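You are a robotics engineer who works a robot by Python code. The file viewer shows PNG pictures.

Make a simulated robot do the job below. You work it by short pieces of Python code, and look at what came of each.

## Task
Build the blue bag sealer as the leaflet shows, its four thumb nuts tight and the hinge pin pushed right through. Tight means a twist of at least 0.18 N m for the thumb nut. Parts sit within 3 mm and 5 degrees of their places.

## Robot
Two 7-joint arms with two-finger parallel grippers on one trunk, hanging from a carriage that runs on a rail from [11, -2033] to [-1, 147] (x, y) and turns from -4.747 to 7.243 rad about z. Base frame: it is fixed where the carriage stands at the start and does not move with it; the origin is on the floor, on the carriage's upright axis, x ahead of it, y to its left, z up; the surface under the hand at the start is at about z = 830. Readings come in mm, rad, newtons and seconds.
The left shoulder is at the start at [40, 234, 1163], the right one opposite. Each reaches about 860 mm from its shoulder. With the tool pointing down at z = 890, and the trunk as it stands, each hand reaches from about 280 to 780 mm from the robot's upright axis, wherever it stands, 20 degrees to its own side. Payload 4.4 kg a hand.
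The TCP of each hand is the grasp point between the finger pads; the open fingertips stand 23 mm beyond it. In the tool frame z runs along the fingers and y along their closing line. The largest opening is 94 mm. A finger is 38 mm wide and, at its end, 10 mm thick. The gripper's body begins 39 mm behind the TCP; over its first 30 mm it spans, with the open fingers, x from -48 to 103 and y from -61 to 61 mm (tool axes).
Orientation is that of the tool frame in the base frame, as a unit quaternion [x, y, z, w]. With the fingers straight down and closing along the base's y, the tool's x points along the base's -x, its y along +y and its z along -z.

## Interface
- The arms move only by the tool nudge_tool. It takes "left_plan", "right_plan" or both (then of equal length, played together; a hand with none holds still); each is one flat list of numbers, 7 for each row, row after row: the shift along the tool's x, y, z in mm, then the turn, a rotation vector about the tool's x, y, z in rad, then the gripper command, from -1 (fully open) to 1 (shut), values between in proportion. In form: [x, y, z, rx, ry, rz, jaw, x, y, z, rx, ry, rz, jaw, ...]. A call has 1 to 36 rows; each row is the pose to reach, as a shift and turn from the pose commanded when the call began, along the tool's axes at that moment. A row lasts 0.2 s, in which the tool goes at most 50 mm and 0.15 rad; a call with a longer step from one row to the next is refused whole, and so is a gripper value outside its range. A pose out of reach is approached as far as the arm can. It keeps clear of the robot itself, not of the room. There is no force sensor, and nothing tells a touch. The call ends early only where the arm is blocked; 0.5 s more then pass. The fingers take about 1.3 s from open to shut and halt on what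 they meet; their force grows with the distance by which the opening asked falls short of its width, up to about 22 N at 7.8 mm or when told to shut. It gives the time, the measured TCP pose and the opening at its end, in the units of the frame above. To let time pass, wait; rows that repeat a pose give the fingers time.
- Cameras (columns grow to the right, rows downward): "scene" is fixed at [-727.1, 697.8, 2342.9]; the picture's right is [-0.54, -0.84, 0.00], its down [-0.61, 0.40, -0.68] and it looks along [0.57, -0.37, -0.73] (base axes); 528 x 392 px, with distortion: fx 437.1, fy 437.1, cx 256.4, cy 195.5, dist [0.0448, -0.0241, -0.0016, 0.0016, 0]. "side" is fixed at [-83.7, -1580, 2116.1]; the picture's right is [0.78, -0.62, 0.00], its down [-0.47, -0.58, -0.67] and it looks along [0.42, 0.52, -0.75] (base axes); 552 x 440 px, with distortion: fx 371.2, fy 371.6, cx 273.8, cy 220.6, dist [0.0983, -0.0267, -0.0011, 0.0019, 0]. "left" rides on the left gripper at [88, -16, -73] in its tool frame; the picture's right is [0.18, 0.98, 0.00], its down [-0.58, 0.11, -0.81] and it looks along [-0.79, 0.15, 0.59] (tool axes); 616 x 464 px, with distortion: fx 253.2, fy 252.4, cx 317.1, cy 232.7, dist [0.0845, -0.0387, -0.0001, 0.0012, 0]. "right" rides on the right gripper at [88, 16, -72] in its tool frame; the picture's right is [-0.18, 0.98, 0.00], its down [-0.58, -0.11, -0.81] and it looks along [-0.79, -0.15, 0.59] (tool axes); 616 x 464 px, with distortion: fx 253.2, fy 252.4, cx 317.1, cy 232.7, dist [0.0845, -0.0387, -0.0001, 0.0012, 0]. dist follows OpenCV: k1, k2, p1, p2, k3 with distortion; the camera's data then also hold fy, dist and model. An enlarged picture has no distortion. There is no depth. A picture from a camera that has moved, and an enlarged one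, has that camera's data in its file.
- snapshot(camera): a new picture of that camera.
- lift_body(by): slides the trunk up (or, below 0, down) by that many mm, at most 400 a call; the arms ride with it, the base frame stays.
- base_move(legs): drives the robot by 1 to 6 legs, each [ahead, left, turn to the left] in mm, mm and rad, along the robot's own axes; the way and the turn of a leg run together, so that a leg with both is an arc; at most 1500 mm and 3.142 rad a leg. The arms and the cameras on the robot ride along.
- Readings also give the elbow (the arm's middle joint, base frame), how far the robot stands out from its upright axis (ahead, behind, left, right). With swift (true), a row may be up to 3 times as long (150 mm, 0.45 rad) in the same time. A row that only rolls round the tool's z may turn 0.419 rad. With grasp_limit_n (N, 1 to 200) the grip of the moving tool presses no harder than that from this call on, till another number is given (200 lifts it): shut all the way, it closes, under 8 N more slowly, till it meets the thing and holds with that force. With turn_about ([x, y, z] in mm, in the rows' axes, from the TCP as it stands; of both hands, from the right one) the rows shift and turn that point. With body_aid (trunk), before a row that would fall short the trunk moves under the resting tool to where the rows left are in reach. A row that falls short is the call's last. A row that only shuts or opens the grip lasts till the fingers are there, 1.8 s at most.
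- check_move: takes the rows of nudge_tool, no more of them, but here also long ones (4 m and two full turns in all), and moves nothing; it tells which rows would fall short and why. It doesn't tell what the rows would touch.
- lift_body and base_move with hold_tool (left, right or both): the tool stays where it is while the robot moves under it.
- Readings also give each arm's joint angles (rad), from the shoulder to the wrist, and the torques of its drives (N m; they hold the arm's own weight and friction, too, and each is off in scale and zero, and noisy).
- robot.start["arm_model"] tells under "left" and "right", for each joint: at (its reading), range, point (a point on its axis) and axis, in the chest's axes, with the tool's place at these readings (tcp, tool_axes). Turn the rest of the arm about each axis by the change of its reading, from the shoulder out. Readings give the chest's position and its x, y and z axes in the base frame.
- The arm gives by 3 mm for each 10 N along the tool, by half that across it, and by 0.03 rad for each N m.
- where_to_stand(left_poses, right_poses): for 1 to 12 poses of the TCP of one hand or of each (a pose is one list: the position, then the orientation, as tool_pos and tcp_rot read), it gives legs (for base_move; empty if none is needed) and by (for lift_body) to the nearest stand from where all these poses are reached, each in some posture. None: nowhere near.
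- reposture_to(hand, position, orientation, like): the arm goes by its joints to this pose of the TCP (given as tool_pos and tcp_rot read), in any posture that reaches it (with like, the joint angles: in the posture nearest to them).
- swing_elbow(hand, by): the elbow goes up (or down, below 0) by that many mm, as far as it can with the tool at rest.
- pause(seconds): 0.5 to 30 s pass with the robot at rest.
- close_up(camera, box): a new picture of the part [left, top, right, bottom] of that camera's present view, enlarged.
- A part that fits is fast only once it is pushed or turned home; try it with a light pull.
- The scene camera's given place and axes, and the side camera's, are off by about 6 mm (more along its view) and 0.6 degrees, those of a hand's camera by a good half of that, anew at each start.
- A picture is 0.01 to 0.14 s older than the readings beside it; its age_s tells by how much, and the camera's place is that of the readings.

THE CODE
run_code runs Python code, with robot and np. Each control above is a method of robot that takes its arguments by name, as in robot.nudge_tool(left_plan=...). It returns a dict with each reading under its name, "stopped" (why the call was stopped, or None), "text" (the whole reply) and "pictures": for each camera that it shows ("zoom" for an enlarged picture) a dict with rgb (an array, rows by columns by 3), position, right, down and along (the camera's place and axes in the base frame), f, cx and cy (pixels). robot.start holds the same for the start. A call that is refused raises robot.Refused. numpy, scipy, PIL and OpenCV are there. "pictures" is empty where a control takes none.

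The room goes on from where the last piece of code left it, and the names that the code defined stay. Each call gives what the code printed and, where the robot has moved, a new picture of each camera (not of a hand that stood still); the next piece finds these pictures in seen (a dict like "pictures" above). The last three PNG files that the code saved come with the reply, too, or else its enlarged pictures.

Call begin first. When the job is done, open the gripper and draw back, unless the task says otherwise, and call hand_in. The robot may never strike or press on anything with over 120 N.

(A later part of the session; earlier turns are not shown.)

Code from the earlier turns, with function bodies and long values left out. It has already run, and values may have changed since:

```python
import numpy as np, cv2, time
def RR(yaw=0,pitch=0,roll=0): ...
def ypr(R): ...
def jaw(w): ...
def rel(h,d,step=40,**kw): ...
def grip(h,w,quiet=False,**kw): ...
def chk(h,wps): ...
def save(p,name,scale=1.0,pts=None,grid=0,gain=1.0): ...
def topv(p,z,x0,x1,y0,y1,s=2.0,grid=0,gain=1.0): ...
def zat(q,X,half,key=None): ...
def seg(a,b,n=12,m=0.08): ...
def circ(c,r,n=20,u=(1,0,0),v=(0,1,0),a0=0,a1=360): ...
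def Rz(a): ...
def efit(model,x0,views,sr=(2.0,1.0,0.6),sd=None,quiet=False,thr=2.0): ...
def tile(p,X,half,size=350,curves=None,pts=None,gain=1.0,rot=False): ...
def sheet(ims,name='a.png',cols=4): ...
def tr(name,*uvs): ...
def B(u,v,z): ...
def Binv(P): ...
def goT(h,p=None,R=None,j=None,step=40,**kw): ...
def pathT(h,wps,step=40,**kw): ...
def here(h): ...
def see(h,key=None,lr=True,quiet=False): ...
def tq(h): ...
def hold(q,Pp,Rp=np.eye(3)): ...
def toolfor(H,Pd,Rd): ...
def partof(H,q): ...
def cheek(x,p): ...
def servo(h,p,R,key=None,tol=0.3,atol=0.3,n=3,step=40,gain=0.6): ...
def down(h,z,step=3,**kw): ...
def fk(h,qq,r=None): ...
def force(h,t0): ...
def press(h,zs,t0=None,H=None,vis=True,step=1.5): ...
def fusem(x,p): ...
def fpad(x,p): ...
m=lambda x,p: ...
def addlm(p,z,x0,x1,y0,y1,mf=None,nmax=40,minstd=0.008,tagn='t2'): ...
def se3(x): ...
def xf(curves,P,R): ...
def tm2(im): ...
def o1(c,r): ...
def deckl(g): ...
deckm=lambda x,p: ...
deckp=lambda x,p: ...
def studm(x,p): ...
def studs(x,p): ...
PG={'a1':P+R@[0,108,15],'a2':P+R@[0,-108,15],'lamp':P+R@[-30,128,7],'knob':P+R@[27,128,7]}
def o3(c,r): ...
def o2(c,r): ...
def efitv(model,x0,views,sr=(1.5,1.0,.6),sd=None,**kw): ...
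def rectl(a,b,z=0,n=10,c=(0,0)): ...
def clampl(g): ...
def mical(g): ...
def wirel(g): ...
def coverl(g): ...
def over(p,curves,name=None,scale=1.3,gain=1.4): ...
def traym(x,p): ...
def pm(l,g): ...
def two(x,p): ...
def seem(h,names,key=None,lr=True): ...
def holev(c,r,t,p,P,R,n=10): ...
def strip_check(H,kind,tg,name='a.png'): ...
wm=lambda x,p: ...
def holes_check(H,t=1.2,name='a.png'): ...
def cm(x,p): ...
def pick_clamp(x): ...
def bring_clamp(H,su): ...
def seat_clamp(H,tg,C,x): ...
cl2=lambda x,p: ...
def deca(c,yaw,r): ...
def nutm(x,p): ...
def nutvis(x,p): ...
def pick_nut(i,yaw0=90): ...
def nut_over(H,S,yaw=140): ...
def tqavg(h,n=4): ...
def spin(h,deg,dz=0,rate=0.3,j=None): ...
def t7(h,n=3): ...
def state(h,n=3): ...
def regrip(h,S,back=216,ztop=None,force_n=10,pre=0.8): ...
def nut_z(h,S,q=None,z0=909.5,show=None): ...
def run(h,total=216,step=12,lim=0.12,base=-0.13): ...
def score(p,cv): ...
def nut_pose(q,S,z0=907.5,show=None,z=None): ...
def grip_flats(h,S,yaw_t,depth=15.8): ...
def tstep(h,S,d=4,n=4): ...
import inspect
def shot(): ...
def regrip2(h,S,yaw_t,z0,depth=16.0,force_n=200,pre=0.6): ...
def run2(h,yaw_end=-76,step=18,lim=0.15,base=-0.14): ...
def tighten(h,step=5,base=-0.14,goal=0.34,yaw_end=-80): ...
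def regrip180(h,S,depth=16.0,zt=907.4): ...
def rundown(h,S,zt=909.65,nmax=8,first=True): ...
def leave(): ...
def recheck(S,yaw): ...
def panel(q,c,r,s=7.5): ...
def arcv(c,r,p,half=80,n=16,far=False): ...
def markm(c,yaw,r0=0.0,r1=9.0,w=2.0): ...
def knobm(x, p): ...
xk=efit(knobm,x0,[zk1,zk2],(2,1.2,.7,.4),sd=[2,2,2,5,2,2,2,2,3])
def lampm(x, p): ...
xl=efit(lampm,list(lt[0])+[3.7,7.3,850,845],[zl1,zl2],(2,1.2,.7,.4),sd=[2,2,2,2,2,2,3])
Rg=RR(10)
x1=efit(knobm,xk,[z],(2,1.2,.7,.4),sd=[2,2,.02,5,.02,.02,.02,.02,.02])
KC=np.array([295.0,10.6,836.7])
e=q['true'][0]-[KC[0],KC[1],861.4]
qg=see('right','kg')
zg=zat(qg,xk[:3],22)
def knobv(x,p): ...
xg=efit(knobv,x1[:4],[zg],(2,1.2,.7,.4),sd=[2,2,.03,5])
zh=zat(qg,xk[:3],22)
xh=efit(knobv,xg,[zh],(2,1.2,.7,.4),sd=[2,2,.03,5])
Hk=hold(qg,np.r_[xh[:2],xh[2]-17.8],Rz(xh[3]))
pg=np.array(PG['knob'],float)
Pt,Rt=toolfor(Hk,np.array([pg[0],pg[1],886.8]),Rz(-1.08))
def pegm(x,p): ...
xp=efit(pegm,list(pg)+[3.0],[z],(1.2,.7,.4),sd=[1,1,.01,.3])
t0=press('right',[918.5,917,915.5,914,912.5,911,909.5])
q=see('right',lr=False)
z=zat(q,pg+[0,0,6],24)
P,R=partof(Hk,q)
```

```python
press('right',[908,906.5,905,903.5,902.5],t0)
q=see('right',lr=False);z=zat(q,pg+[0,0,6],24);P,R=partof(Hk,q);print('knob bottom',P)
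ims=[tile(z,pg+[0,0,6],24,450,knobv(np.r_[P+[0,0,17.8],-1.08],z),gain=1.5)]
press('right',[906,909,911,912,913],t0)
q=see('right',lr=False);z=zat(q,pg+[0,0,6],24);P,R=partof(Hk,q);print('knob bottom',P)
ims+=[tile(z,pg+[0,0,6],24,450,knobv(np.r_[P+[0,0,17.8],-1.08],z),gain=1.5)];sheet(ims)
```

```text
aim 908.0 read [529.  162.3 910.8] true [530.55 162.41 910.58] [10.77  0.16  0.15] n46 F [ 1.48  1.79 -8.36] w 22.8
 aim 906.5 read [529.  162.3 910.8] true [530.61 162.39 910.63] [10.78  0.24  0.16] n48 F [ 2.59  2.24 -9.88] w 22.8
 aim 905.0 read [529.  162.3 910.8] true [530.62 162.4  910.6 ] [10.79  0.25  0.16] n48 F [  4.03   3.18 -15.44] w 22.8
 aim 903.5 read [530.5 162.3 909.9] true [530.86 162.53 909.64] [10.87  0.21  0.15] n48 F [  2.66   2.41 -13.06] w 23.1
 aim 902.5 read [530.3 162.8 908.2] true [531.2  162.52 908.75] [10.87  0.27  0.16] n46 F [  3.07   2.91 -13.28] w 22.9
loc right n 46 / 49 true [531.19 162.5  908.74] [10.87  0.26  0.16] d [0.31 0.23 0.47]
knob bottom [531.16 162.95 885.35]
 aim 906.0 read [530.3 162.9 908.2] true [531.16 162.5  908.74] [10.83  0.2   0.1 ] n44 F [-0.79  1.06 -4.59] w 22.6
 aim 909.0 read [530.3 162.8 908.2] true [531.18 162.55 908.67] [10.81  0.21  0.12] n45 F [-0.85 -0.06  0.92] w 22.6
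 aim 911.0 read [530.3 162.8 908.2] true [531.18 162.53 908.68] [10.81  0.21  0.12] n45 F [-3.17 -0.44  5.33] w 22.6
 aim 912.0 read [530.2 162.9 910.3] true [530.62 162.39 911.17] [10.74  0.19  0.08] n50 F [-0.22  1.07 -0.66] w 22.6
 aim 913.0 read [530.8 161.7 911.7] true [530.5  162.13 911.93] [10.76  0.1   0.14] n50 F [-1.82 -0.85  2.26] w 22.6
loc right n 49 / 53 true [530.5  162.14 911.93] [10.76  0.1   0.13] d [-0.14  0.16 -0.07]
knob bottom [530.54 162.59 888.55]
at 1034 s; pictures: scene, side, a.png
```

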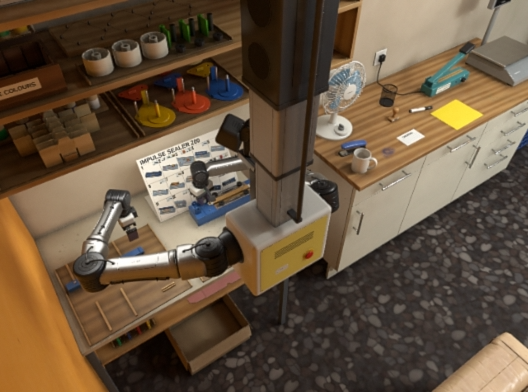

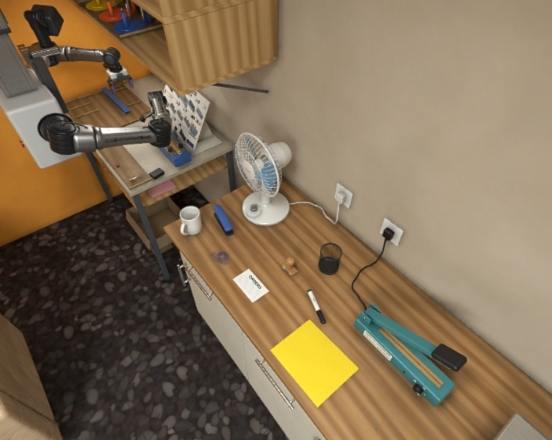

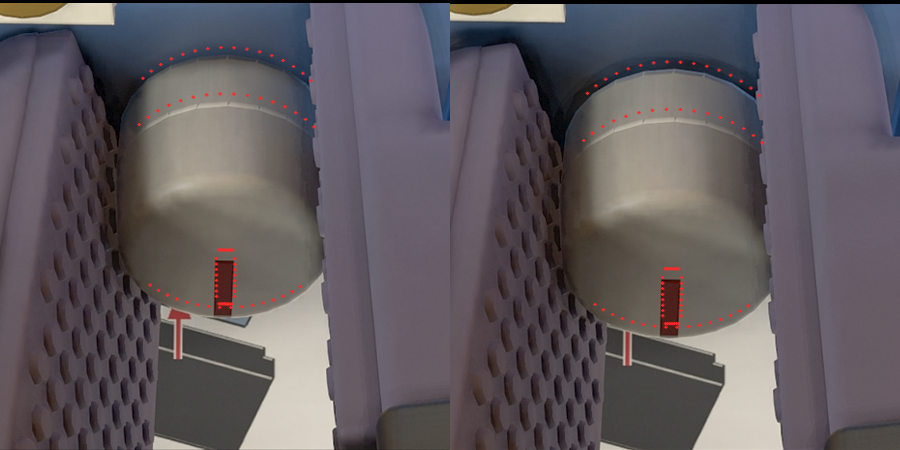

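```python
press('right',[910,908.3,907.5],t0)
grip('right',32,quiet=True)
down('right',925,step=4,quiet=True);down('right',940,step=8,quiet=True)
q=see('right');z=zat(q,pg+[0,0,6],24)
xa=efit(knobv,[pg[0],pg[1],904.7,-1],[z],(2,1.2,.7,.4),sd=[.1,1,2,5]);ims=[tile(z,pg+[0,0,6],24,450,knobv(xa,z),gain=1.5)]
grip('right',None,quiet=True,grasp_limit_n=200)
servo('right',np.array([pg[0],pg[1],932]),RR(10),n=2,step=4)
t0=press('right',[928.5,927,925,923,921,919,917.5])
press('right',[922,928],t0,vis=False)
down('right',940,step=6,quiet=True);grip('right',40,quiet=True)
q=see('right');z=zat(q,pg+[0,0,6],24)
xb=efit(knobv,[pg[0],pg[1],904.7,-1],[z],(2,1.2,.7,.4),sd=[.1,1,2,5]);ims+=[tile(z,pg+[0,0,6],24,450,knobv(xb,z),gain=1.5)];sheet(ims)
```

```text
aim 910.0 read [530.3 162.8 909.3] true [530.53 162.61 909.64] [10.76  0.17  0.08] n44 F [-1.48  0.38  0.22] w 22.6
 aim 908.3 read [529.2 161.9 909.2] true [530.52 162.51 908.67] [10.75  0.15  0.1 ] n45 F [ 0.61  1.88 -3.2 ] w 22.6
 aim 907.5 read [529.2 161.9 909.2] true [530.54 162.51 908.65] [10.75  0.12  0.12] n47 F [ 1.21  1.05 -2.12] w 22.6
loc right n 77 / 78 true [530.   162.85 939.7 ] [10.74  0.03  0.13] d [-0.16  0.52  0.09]
fit [530.63 162.72 904.27  -1.7 ] n 80 med 0.066 inl 1.0
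 servo right n 73 err [ 0.08 -0.58  0.06] [0.1  0.07 0.23]
 servo right n 73 err [-0.29 -0.58 -0.49] [ 0.12  0.05 -0.16]
 aim 928.5 read [530.1 161.6 929.8] true [530.27 162.25 929.31] [9.74 0.04 0.13] n70 F [ 1.04  0.86 -1.32] w 0.1
 aim 927.0 read [530.1 162.8 928.8] true [531.03 163.2  927.84] [9.71 0.05 0.12] n67 F [-0.33  0.33 -0.83] w 0.1
 aim 925.0 read [531.5 163.5 926.5] true [531.11 162.62 926.73] [9.7  0.01 0.1 ] n67 F [-2.47  0.62 -2.43] w 0.1
 aim 923.0 read [531.5 163.6 926.4] true [531.08 162.59 926.71] [ 9.74 -0.04  0.05] n64 F [ 0.06  3.01 -8.81] w 0.1
 aim 921.0 read [531.5 163.5 926.4] true [531.15 162.68 926.75] [9.76 0.05 0.05] n67 F [  3.9    2.84 -13.28] w 0.1
 aim 919.0 read [531.5 163.6 926.4] true [531.13 162.6  926.68] [9.77 0.01 0.07] n64 F [  3.48   2.63 -16.7 ] w 0.1
 aim 917.5 read [531.6 163.5 926.4] true [531.2  162.58 926.65] [9.79 0.09 0.1 ] n61 F [  6.17   4.33 -21.54] w 0.1
 aim 922.0 read [531.5 163.6 926.4]  F [ 0.27  2.11 -8.46] w 0.1
 aim 928.0 read [530.4 163.8 929. ]  F [-0.55 -0.28  0.12] w 0.1
loc right n 76 / 78 true [530.47 162.92 941.05] [9.74 0.07 0.14] d [-0.11  0.14  0.32]
fit [530.64 162.83 904.95  -2.1 ] n 79 med 0.03 inl 0.92
at 1050 s; pictures: scene, right, side, a.png
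```

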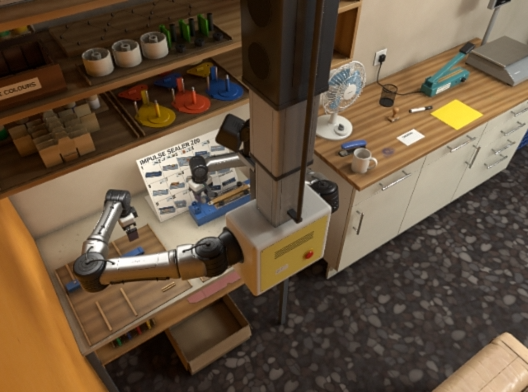

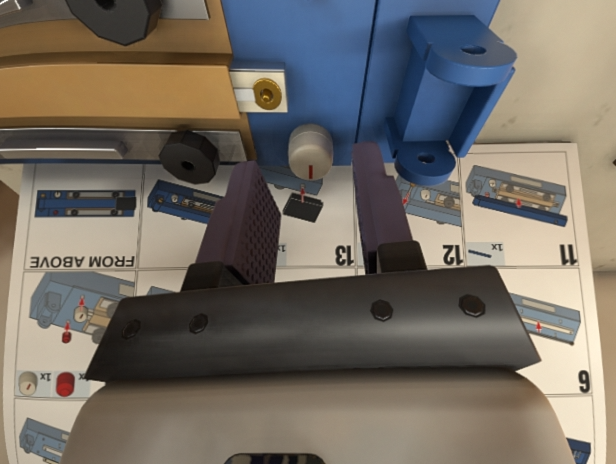

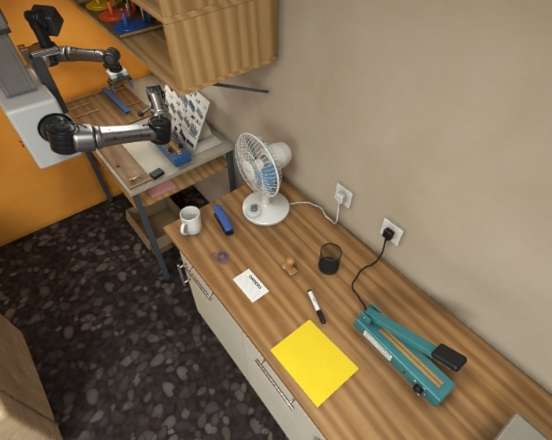

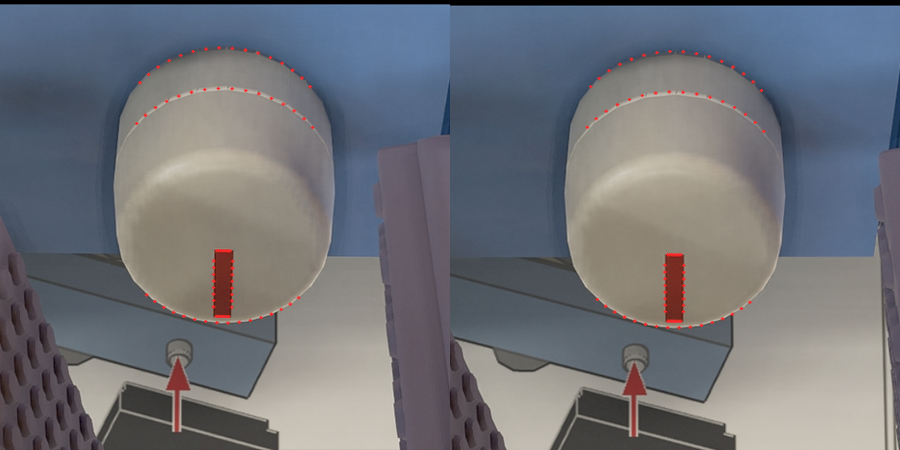

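```python
down('right',975,step=20,quiet=True)
goT('right',(330,100,975),RR(90),jaw(32),quiet=True)
chk('right',[((xl[0],xl[1],930),RR(90)),((xl[0],xl[1],890),RR(90)),((xl[0],xl[1],860),RR(90))])
pathT('right',[((xl[0],xl[1],930),RR(90)),((xl[0],xl[1],888),RR(90),None,15)])
q=see('right','la3');z=zat(q,xl[:3],16)
x1=efit(lampm,xl,[z],(2,1.2,.7,.4),sd=[2,2,.02,.02,.02,.02,.02])
sheet([tile(z,xl[:3],16,450,lampm(x1,z),gain=1.4)])
```

```text
every row is in reach
right p [217.3  91.6 886.9] ypr [90.    0.   -0.16] err [ 0.67  0.28 -0.87] rot [-0.16 -0.14 -0.31] w 32.1 q [ 1.16  0.35 -1.82  2.46  1.02 -1.64  0.57] elb [ 368. -197. 1046.]
loc right n 31 / 31 true [216.53  92.09 886.69] [89.94  0.01 -0.19] d [-0.64  0.36 -0.49]
fit [217.33  91.56 852.     4.36   7.54 850.   844.69] n 43 med 0.059 inl 0.98
at 1055 s; pictures: scene, right, side, a.png
```

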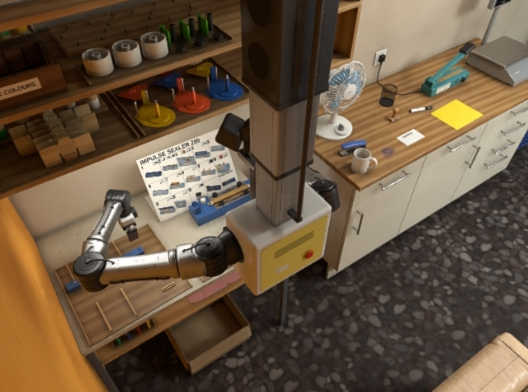

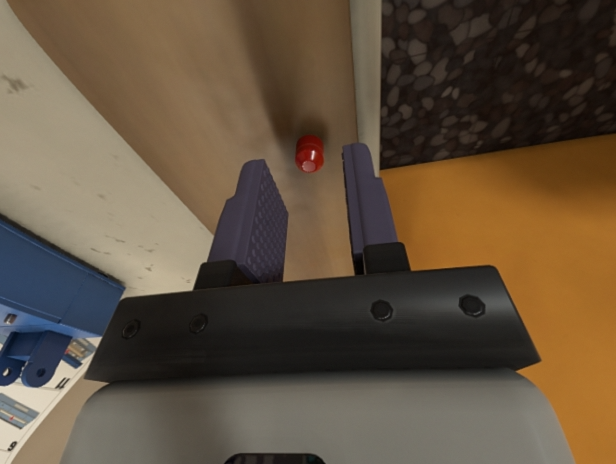

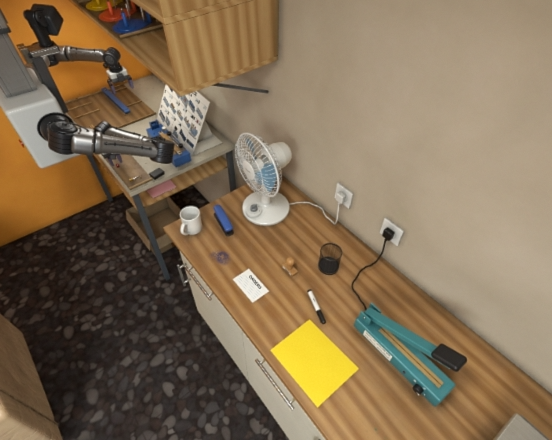

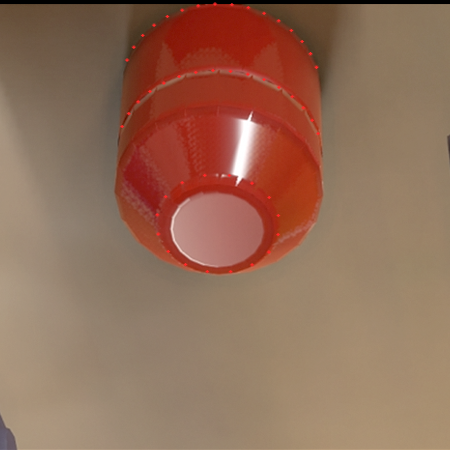

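```python
LC=np.array([217.2,91.6,836.7]);Rg=RR(90)
goT('right',(LC[0],LC[1],868),Rg,step=8,quiet=True)
q=see('right');e=q['true'][0]-[LC[0],LC[1],861.5];print(e)
rel('right',-e*[.7,.7,.85],step=3,quiet=True);see('right',lr=False)
grip('right',None,grasp_limit_n=200)
qg=see('right','lg');zg=zat(qg,xl[:3],16)
def lampv(x,p): return [arcv((x[0],x[1],x[2]),7.54,p,55),arcv((x[0],x[1],x[2]+8),7.54,p,55),circ((x[0],x[1],x[2]+16),3.4,16)]
xg=efit(lampv,LC,[zg],(1.2,.7,.4),sd=[2,2,.03])
rel('right',(0,0,10),step=4,quiet=True);rel('right',(0,0,40),step=15,quiet=True)
zh=zat(qg,xl[:3],16)
xh=efit(lampv,xg,[zh],(1.2,.7,.4),sd=[2,2,.03])
Hl=hold(qg,xh);print(Hl[0])
sheet([tile(zg,xl[:3]-[0,0,6],16,450,lampv(xg,zg),gain=1.5),tile(zh,xl[:3]-[0,0,6],16,450,lampv(xh,zh),gain=1.5)])
```

```text
loc right n 26 / 27 true [217.72  90.83 868.26] [90.46 -0.24  0.18] d [-0.28  0.25 -0.33]
[ 0.52 -0.77  6.76]
loc right n 22 / 23 true [216.43  91.82 863.18] [90.53 -0.29  0.23] d [ 0.21 -0.44  0.17]
right p [216.3  91.5 862.8] ypr [90.57 -0.32  0.16] err [-0.64  0.13 -0.54] rot [ 0.16 -0.    0.2 ] w 14.1 q [ 1.13  0.37 -1.86  2.42  0.96 -1.59  0.52] elb [ 359. -202. 1034.]
loc right n 22 / 23 true [216.57  91.78 863.05] [90.53 -0.31  0.2 ] d [ 0.25 -0.47  0.04]
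fit [216.27  91.08 836.7 ] n 35 med 0.073 inl 0.89
fit [216.26  91.12 836.7 ] n 35 med 0.074 inl 0.77
[ 0.81  0.22 26.35]
at 1060 s; pictures: scene, right, side, a.png
```

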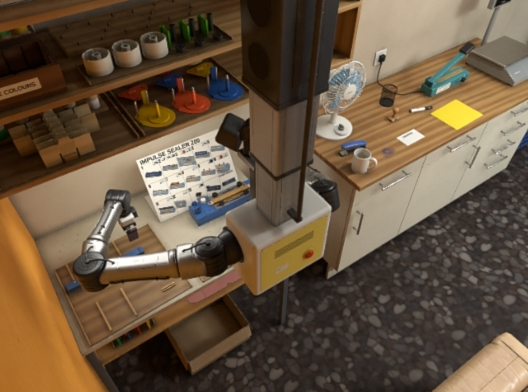

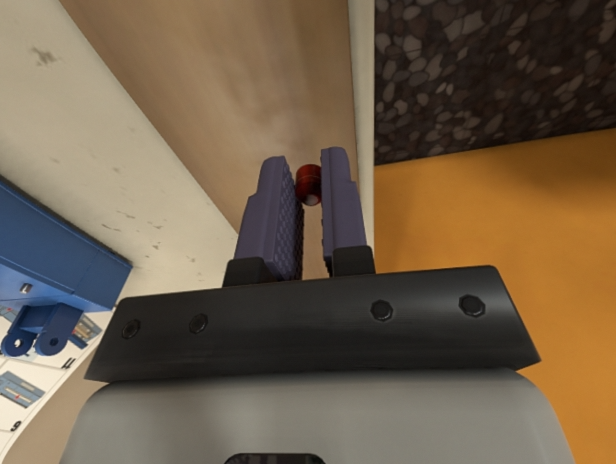

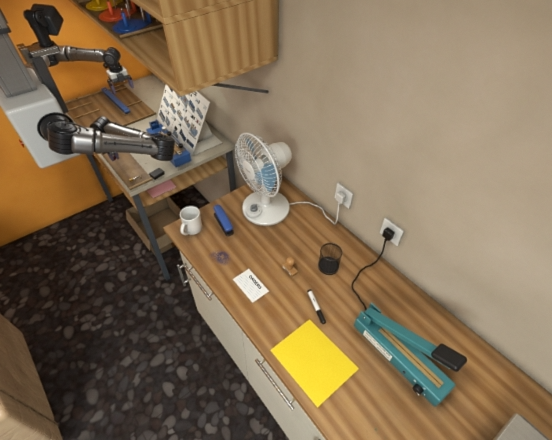

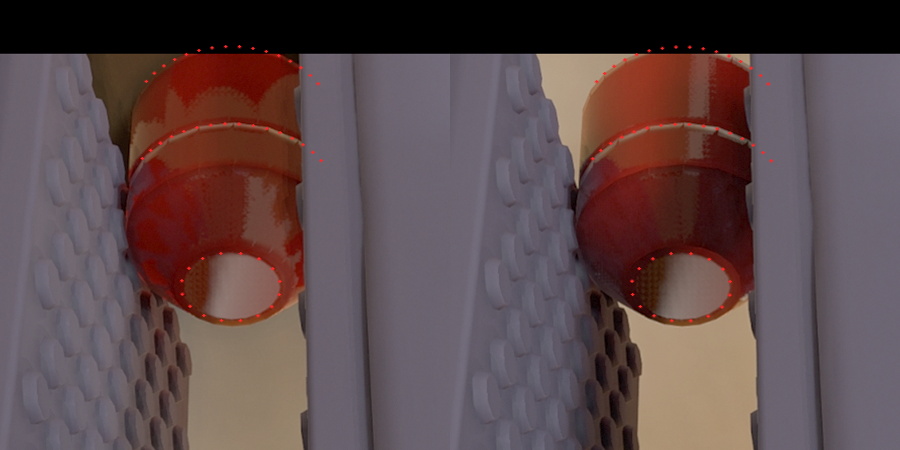

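```python
pg=np.array(PG['lamp'],float);print(pg)
Rt=RR(-1);Pt=np.array([pg[0],pg[1],886.8])-Rt@(Hl[0]-[.15,0,0]);print(Pt)
pathT('right',[((260,here('right')[0][1],975),None),((400,140,975),RR(45)),((Pt[0],Pt[1],975),Rt),(Pt+[0,0,30],Rt,None,15)])
q=servo('right',Pt+[0,0,22],Rt,n=3,step=6)
z=zat(q,pg+[0,0,10],24)
xp=efit(pegm,list(pg)+[3.0],[z],(1.2,.7,.4),sd=[1,1,.01,.3])
P,R=partof(Hl,q);print('lamp bottom',P)
xh2=efit(lampv,P,[z],(1.2,.7,.4),sd=[2,2,.03])
sheet([tile(z,pg+[0,0,12],24,700,pegm(xp,z)+lampv(P,z),pts=pg,gain=1.5)])
```

```text
[468.52 164.1  894.03]
[469.18 163.87 913.15]
right p [468.3 163.8 944.2] ypr [-1.15 -0.12 -0.23] err [-1.25  0.34  0.77] rot [-0.09 -0.08  0.02] w 14.1 q [ 1.28  0.24 -1.48  1.7   1.29 -1.63  1.46] elb [ 395. -156. 1098.]
 servo right n 60 err [ 0.29 -0.25 -0.05] [-0.19 -0.14 -0.19]
fit [468.67 164.08 894.03   2.98] n 35 med 0.018 inl 1.0
lamp bottom [468.73 163.77 908.75]
fit [468.66 163.95 908.75] n 40 med 0.066 inl 0.93
at 1065 s; pictures: scene, right, side, a.png
```

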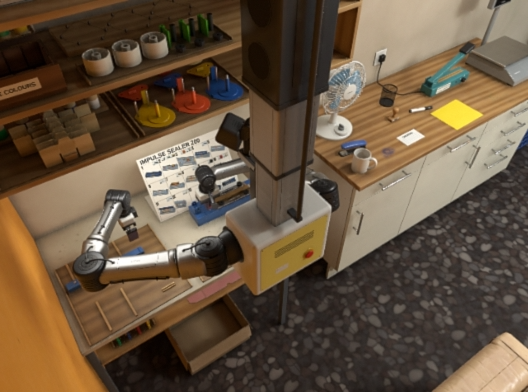

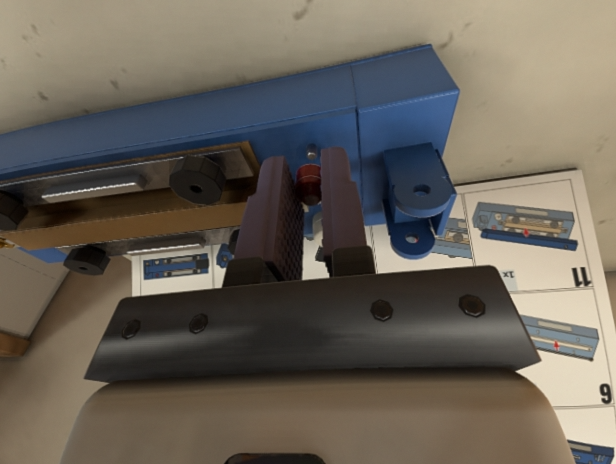

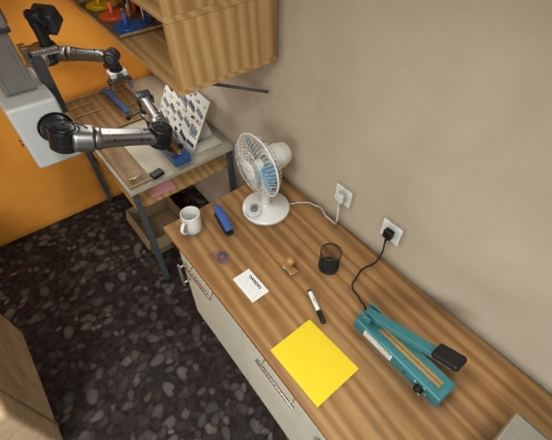

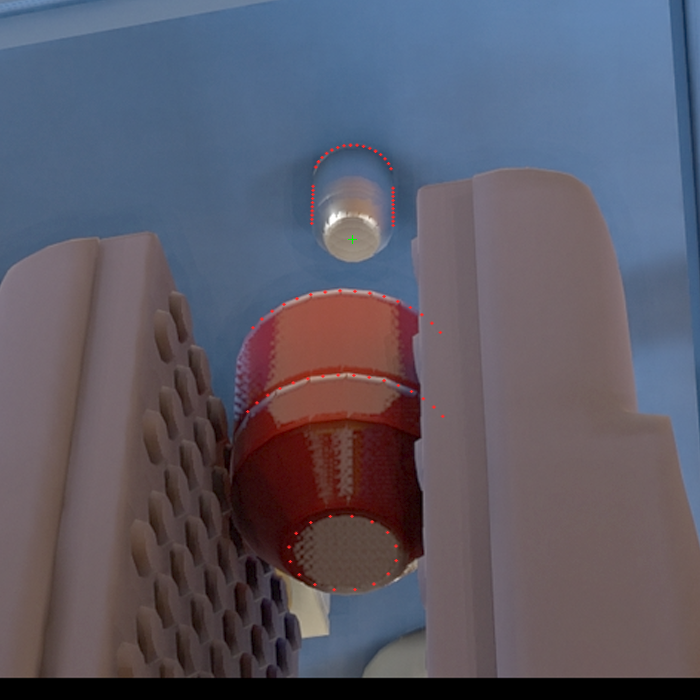

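```python
q=servo('right',Pt+[0.15,0,10],Rt,n=4,step=4,tol=.3)
t0=press('right',[921.5,920,918.5,917,915.5,914,912.5,911,909.5])
q=see('right',lr=False);z=zat(q,pg+[0,0,2],20);P,R=partof(Hl,q);print('lamp bottom',P)
sheet([tile(z,pg+[0,0,2],20,500,lampv(P,z),gain=1.5)])
```

```text
servo right n 50 err [ 0.13 -0.33  0.36] [-0.23 -0.16 -0.18]
 servo right n 52 err [0.76 0.42 0.1 ] [ 0.07  0.26 -0.15]
 servo right n 50 err [ 0.29 -0.34  0.11] [ 0.07  0.24 -0.19]
 servo right n 49 err [-0.89  0.08 -0.12] [-0.2  -0.19 -0.18]
 aim 921.5 read [469.1 165.5 922.9] true [469.02 164.91 922.04] [-1.18 -0.15 -0.2 ] n48 F [-0.4   0.48 -1.5 ] w 14.1
 aim 920.0 read [468.  164.2 918.9] true [468.69 164.32 919.56] [-1.18 -0.21 -0.22] n45 F [-0.54  0.58  0.16] w 14.1
 aim 918.5 read [469.2 165.1 918.9] true [468.81 164.22 918.44] [-1.2  -0.19 -0.23] n41 F [ 0.72  0.65 -4.21] w 14.1
 aim 917.0 read [467.5 164.2 918.6] true [468.84 164.16 917.17] [-1.17 -0.21 -0.21] n43 F [-0.07  1.03 -1.71] w 14.1
 aim 915.5 read [468.6 164.9 915.3] true [468.84 164.12 915.02] [-1.18 -0.21 -0.21] n39 F [-0.84  1.25  0.42] w 14.1
 aim 914.0 read [468.5 163.8 914.9] true [468.91 164.14 913.94] [-1.17 -0.17 -0.2 ] n34 F [-0.6   0.5  -0.39] w 14.1
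 aim 912.5 read [468.9 163.5 914.5] true [469.35 163.74 913.49] [-1.18 -0.16 -0.13] n35 F [-0.95  0.87 -3.07] w 14.1
 aim 911.0 read [468.9 163.5 914.5] true [469.38 163.75 913.47] [-1.14 -0.13 -0.13] n34 F [ 1.57  1.87 -9.07] w 14.1
 aim 909.5 read [468.9 163.5 914.5] true [469.36 163.78 913.49] [-1.14 -0.13 -0.13] n36 F [  2.01   2.28 -10.51] w 14.1
loc right n 35 / 38 true [469.35 163.77 913.47] [-1.14 -0.14 -0.13] d [ 0.13  0.41 -0.51]
lamp bottom [468.61 163.95 887.12]
at 1072 s; pictures: scene, right, side, a.png
```

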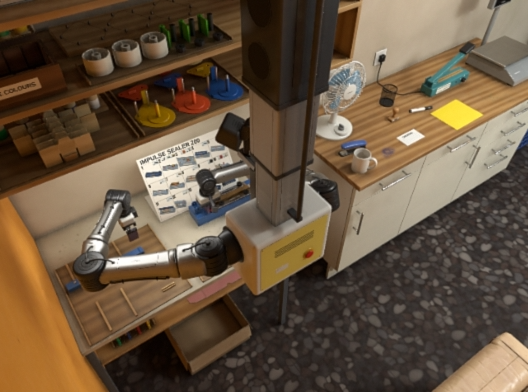

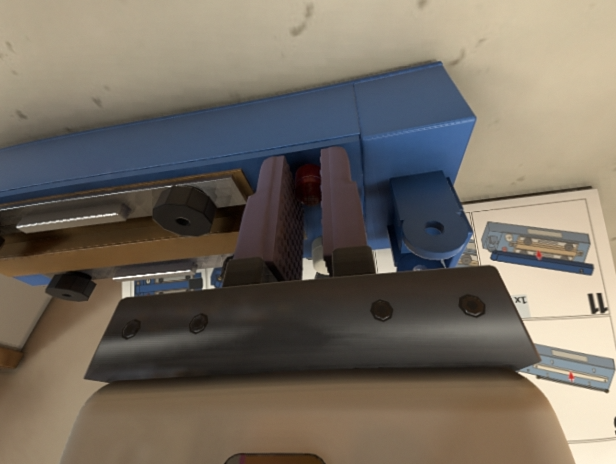

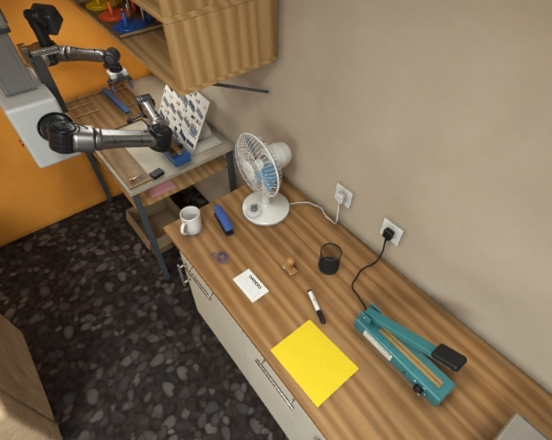

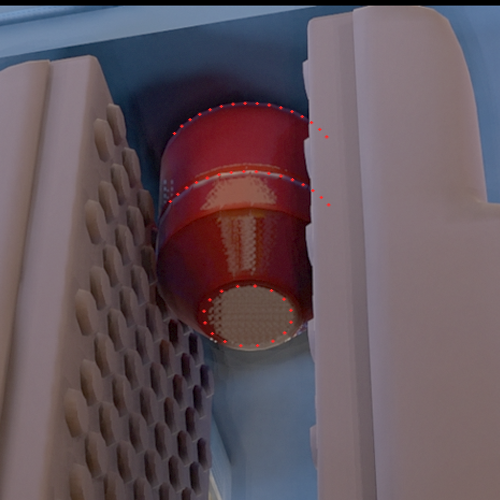

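```python
press('right',[912.5],t0,vis=False)
grip('right',22,quiet=True)
down('right',925,step=4,quiet=True);down('right',936,step=8,quiet=True)
grip('right',None,quiet=True,grasp_limit_n=200)
servo('right',np.array([pg[0],pg[1],930]),RR(-1),n=2,step=4,tol=.6)
t0=press('right',[926.5,924,921,918,916])
press('right',[921,926],t0,vis=False)
down('right',940,step=6,quiet=True);grip('right',60,quiet=True)
q=see('right');z=zat(q,pg+[0,0,2],20)
xb=efit(lampv,[pg[0],pg[1],887],[z],(1.2,.7,.4),sd=[.1,1,2]);sheet([tile(z,pg+[0,0,2],20,450,lampv(xb,z),gain=1.5)])
down('right',990,step=20,quiet=True)
```

```text
aim 912.5 read [468.9 163.5 914.5]  F [-2.45  0.68 -2.36] w 14.1
 servo right n 60 err [ 0.69  0.85 -0.83] [ 0.07  0.19 -0.22]
 servo right n 62 err [-0.01  0.24  0.15] [0.09 0.16 0.33]
 aim 926.5 read [467.2 163.6 926.2] true [468.73 164.16 926.45] [-0.69  0.16  0.08] n55 F [ 1.56  0.79 -0.35] w 0.1
 aim 924.0 read [468.1 163.9 924.2] true [468.8  164.2  924.79] [-0.7   0.13  0.1 ] n55 F [ 1.6   0.43 -3.06] w 0.1
 aim 921.0 read [468.2 164.  924.2] true [468.85 164.21 924.7 ] [-0.67  0.14  0.12] n52 F [  4.49   2.25 -12.03] w 0.1
 aim 918.0 read [468.2 163.9 924.2] true [468.86 164.15 924.73] [-0.64  0.13  0.2 ] n55 F [  2.78   1.18 -14.63] w 0.1
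 aim 916.0 read [468.2 163.9 924.1] true [468.94 164.12 924.64] [-0.63  0.13  0.25] n54 F [  5.13   2.47 -20.59] w 0.1
 aim 921.0 read [468.2 164.  924.2]  F [ 3.72  1.53 -9.99] w 0.1
 aim 926.0 read [469.5 164.1 925.5]  F [ 2.18  0.23 -0.92] w 0.1
loc right n 57 / 57 true [468.79 161.21 940.16] [-0.84  0.17 -0.17] d [ 0.08  0.79 -0.13]
fit [468.52 164.08 887.26] n 45 med 0.039 inl 0.98
at 1086 s; pictures: scene, right, side, a.png
```

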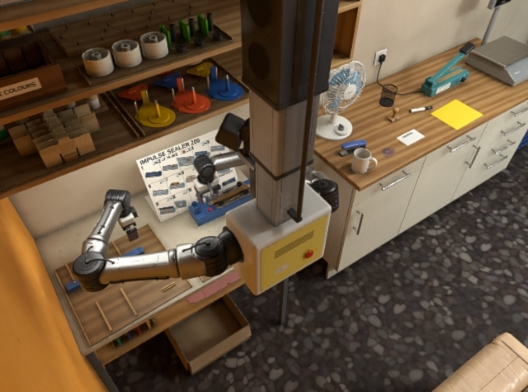

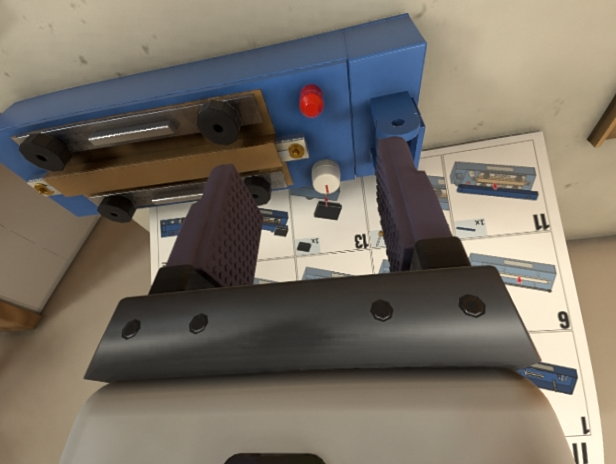

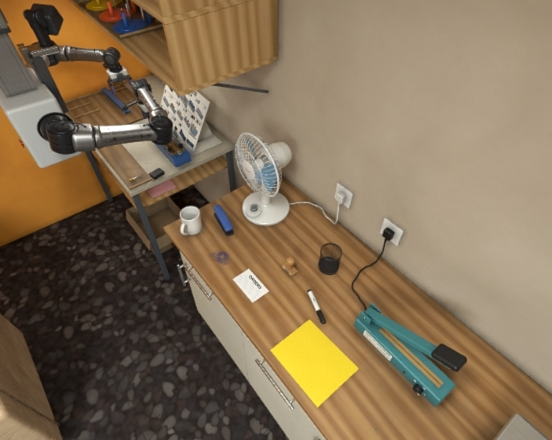

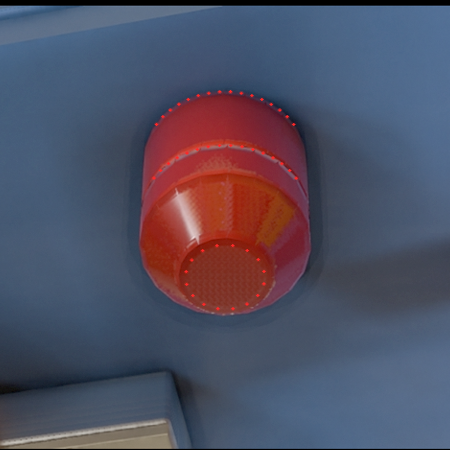

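```python
HC=B(0,140.1,919.7);print(HC)
ZH=[]
for p,R in [((480,213,975),RR(0)),((500,205,975),RR(75)),((497,240,985),RR(-60))]:
    goT('right',p,R,jaw(94),quiet=True);q=see('right');ZH.append(zat(q,HC-[0,0,8],36))
sheet([tile(z,HC-[0,0,8],36,460,gain=1.5) for z in ZH])
```

```text
[499.76 213.01 919.7 ]
loc right n 60 / 60 true [480.18 215.75 974.89] [ 0.16 -0.18  0.61] d [-0.09  1.14  0.45]
loc right n 57 / 59 true [499.16 204.93 974.75] [74.83  0.09 -0.08] d [-0.35  0.95 -1.25]
loc right n 85 / 85 true [497.66 240.38 985.11] [-60.18  -0.04  -0.01] d [-0.29  0.66  0.47]
at 1094 s; pictures: scene, right, side, a.png
```

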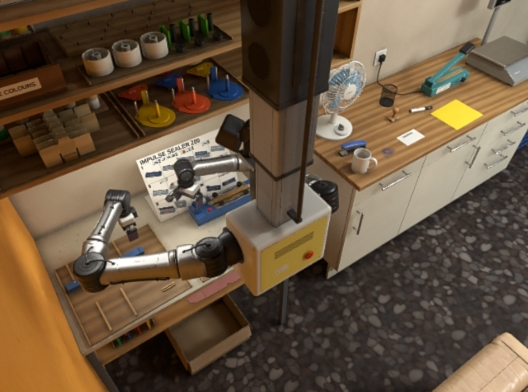

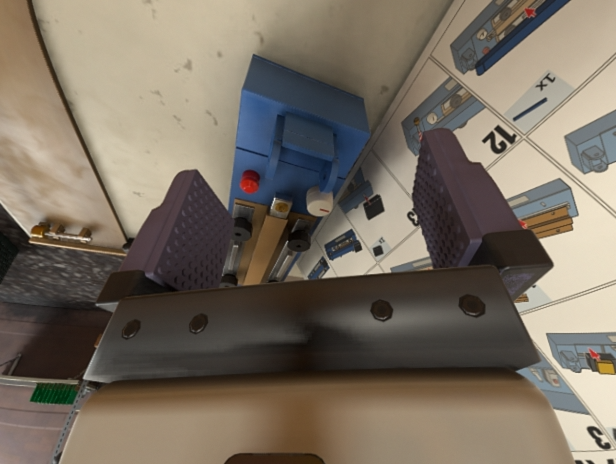

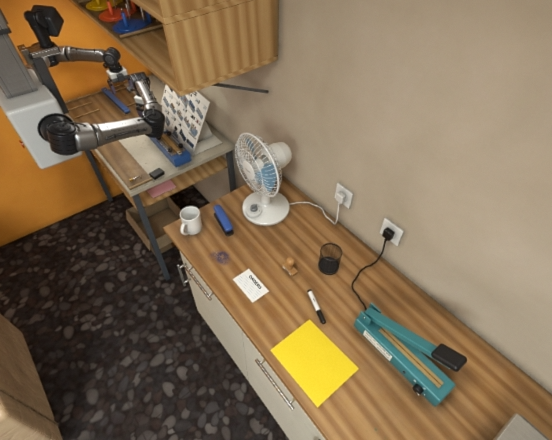

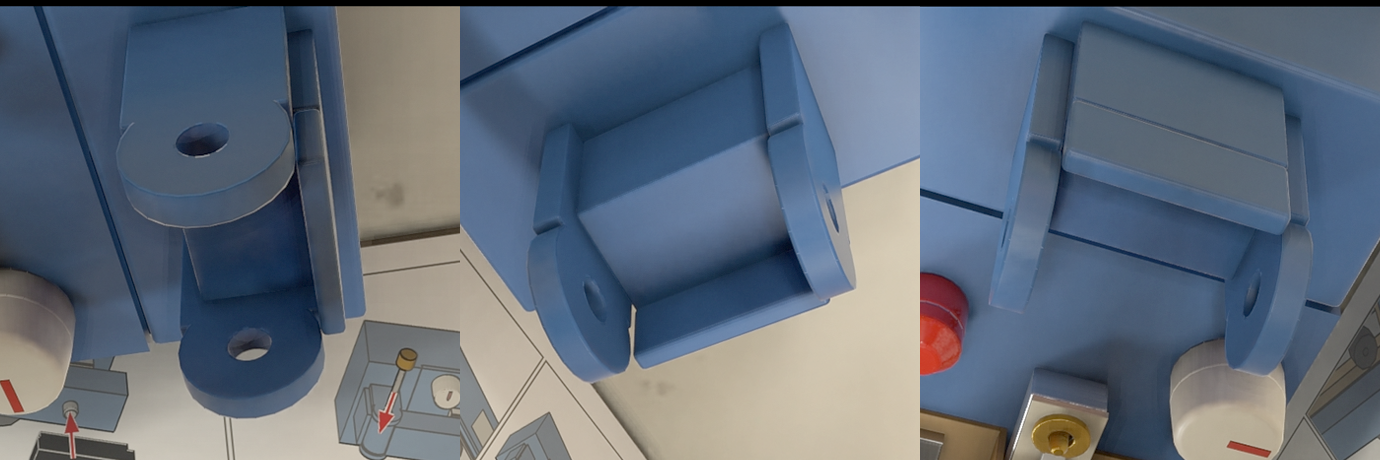

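```python
for pr in [((200,298),(580,213)),((326,333),(640,367)),((250,346),(596,300),(1253,292)),((202,140),(832,213))]:
    X,e=tr('a.png',*pr);print(Binv(X),e)
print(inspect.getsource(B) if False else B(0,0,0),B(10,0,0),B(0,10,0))
ub=(B(1,0,0)-B(0,0,0));vb=(B(0,1,0)-B(0,0,0));ez=np.array([0,0,1.])
def hingem(x,p):
    # u0,v0,z0,half_in,half_out,rhole,rcheek,zsad,vsad,vwall,zwall
    u0,v0,z0,hi,ho,rh,rc,zs,vs,vw,zw=x;i=[id(z) for z in ZH].index(id(p)) if id(p) in [id(z) for z in ZH] else 0
    C=lambda u,r,a0=0,a1=360,n=14:circ(B(u0+u,v0,z0),r,n,vb,ez,a0,a1)
    S=lambda v,z,a=-14,b=14:seg(B(a,v,z),B(b,v,z),10)
    if i==0: return [C(-ho,rh),C(hi,rh),C(-ho,rc,10,170),C(-hi,rc,50,130),C(hi,rc,10,170),C(ho,rc,50,130),S(vs,zs,4,15),S(vw,zw,-5,15)]
    if i==1: return [C(hi,rh),C(-ho,rh),C(hi,rc,20,160),C(-hi,rc,70,170),C(ho,rc,70,170),C(-ho,rc,70,160),S(vs,zs),S(vw,zs,-8,15),S(vw,zw,-8,15)]
    return [C(hi,rh),C(hi,rc,20,160),C(-hi,rc,20,110),C(ho,rc,20,110),C(-ho,rc,20,110),S(vs,zs),S(vw,zw)]
xhg=efit(hingem,[0,140.1,919.7,17,22,3.4,12,907.7,129.5,152.5,921],ZH,(2,1.2,.7,.4),sd=[1,1,1,1,1,1,1,3,3,3,3])
sheet([tile(z,HC-[0,0,8],36,460,hingem(xhg,z),gain=1.5) for z in ZH],'b.png')
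```

```text
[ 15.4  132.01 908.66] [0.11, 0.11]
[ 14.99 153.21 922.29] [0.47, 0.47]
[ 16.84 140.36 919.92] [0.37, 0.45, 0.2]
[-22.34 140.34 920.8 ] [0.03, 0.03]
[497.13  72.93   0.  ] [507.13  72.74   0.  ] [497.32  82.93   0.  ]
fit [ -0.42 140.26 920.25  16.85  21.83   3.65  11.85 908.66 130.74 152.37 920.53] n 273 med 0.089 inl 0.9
at 1094 s; pictures: b.png
```

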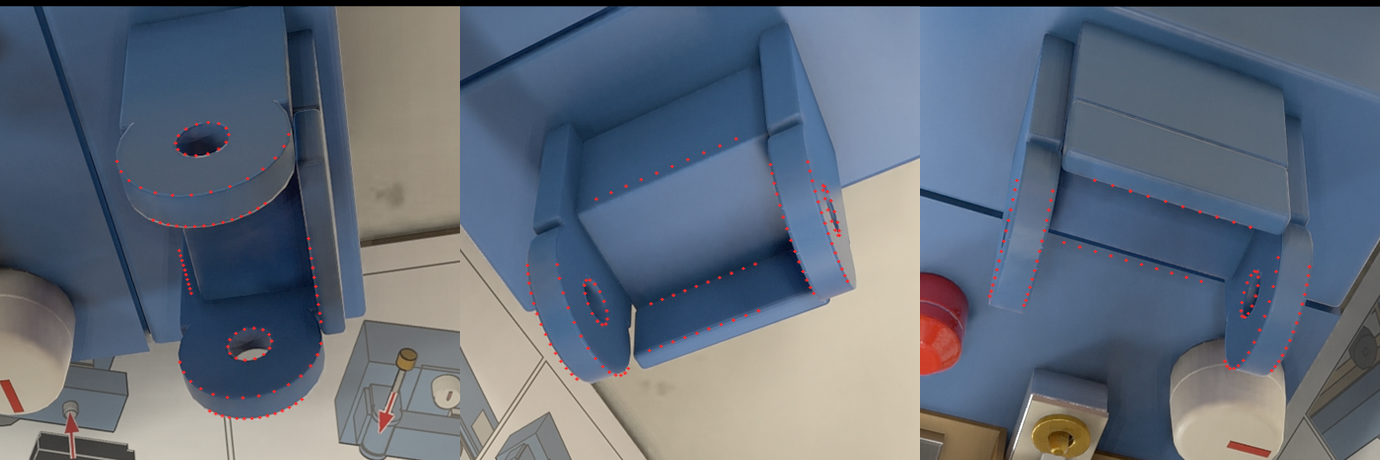

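```python
xhg=efit(hingem,[-.4,140.25,920.2,17,22,3.5,12,908.6,132,152.6,922],ZH,(1,.7,.4),sd=[1,1,1,1,1,1,1,3,3,3,3])
goT('right',(430,60,1000),RR(0),quiet=True)
goT('left',(450,520,960),RR(-60),quiet=True);qa=see('left','ar1')
goT('left',(450,520,945),RR(0),quiet=True);qb=see('left','ar2')
goT('left',(450,640,980),RR(0),quiet=True);qc=see('left','ar3')
save(np.vstack([topv(q,866,400,520,460,840,3,grid=20,gain=1.4) for q in(qa,qb,qc)]),'a.png')
```

```text
fit [ -0.45 140.26 920.32  16.8   21.83   3.66  11.87 908.14 132.11 152.39 920.53] n 291 med 0.084 inl 0.88
loc left n 27 / 27 true [450.86 519.79 958.75] [-59.98   0.36  -0.07] d [-0.19  0.1  -0.52]
loc left n 41 / 44 true [451.42 521.05 946.28] [-0.06  0.04  0.06] d [0.26 0.11 0.27]
loc left n 29 / 33 true [449.94 641.31 980.78] [-0.11  0.05 -0.03] d [-0.27  0.36 -0.22]
at 1101 s; pictures: scene, right, left, side, a.png
```

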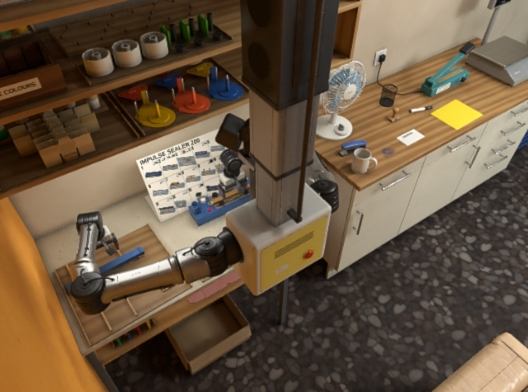

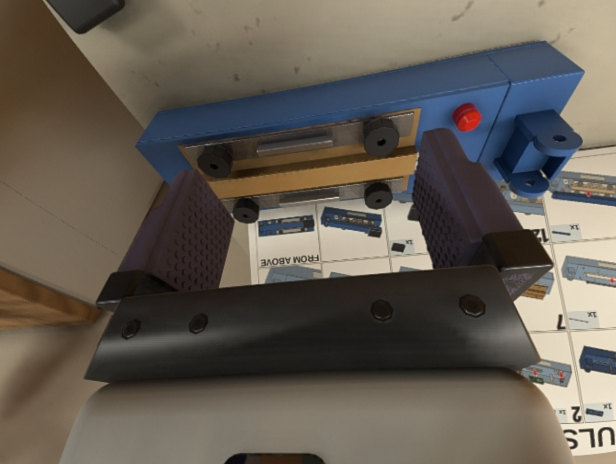

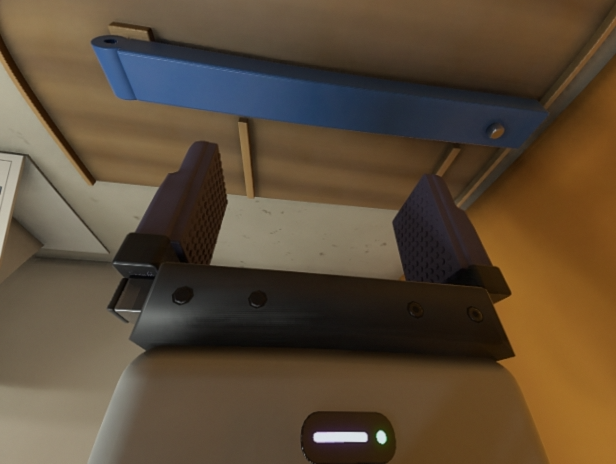

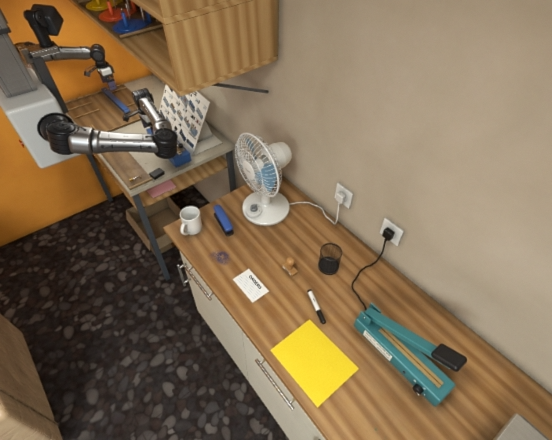

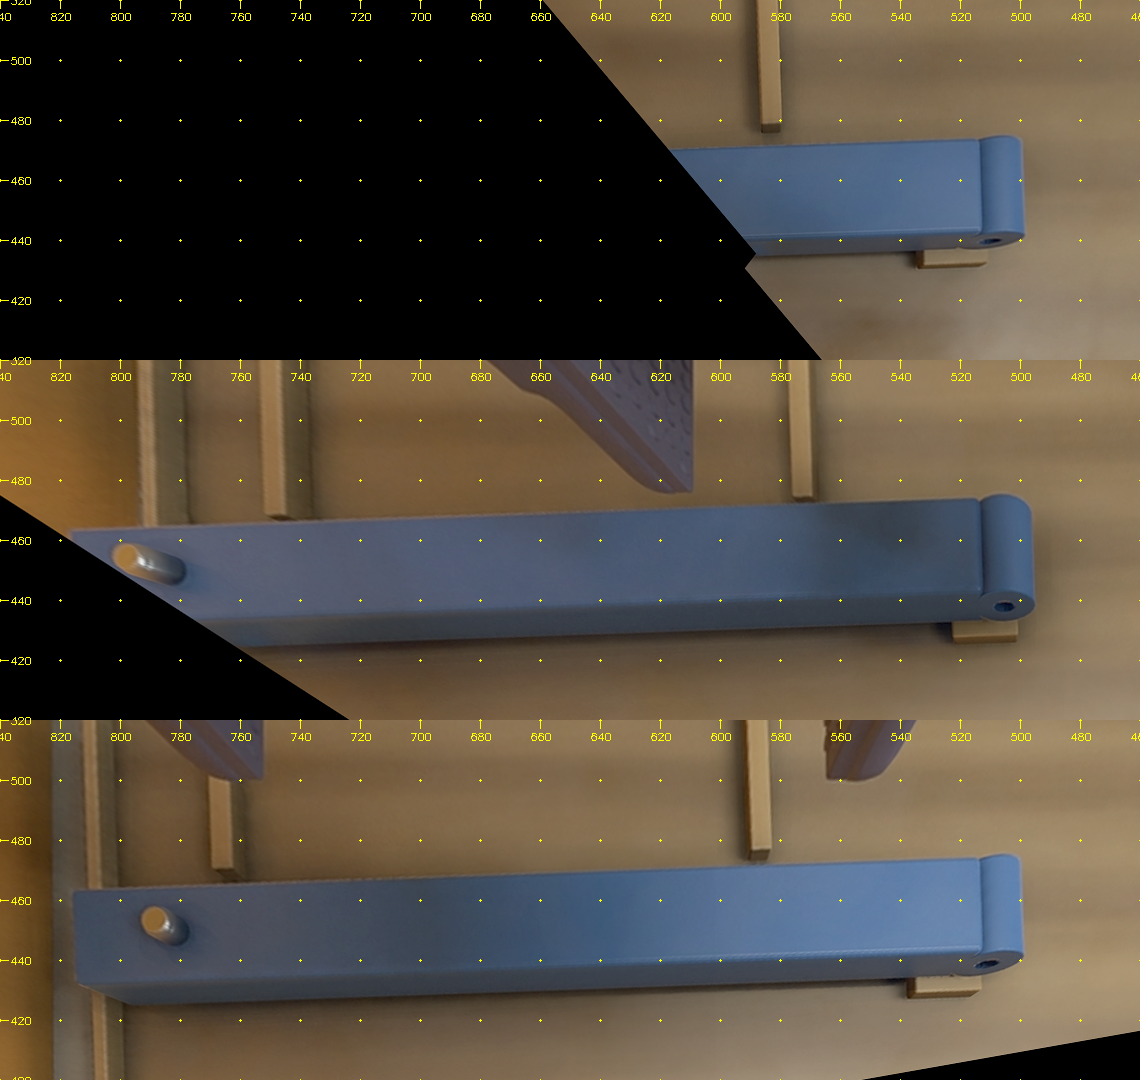

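```python
EY=np.array([458,507,856.]);PE=np.array([449,781,868.])
zc1=zat(qc,EY,30);zc2=zat(qc,PE+[0,10,0],40)
goT('left',(440,530,925),RR(0,-25),quiet=True);qd=see('left','ar4');zd1=zat(qd,EY+[0,15,-5],40);zd2=zat(qd,[440,640,850],90)
goT('left',(455,540,950),RR(20),quiet=True)
goT('left',(455,540,950),RR(75),quiet=True);qe=see('left','ar5');ze1=zat(qe,EY,30)
sheet([tile(zc1,EY,30,450,gain=1.5),tile(zc2,PE+[0,10,0],40,450,gain=1.5),tile(ze1,EY,30,450,gain=1.5),tile(zd1,EY+[0,15,-5],40,450,gain=1.8),tile(zd2,[440,640,850],90,450,gain=1.8)],cols=3)
```

```text
loc left n 40 / 42 true [439.68 527.69 925.18] [  0.5  -25.13  -0.33] d [-0.48  0.57 -0.11]
loc left n 7 / 7 true [454.04 541.17 948.25] [74.75 -0.2   0.1 ] d [-0.25  0.68 -0.23]
at 1107 s; pictures: scene, left, side, a.png
```

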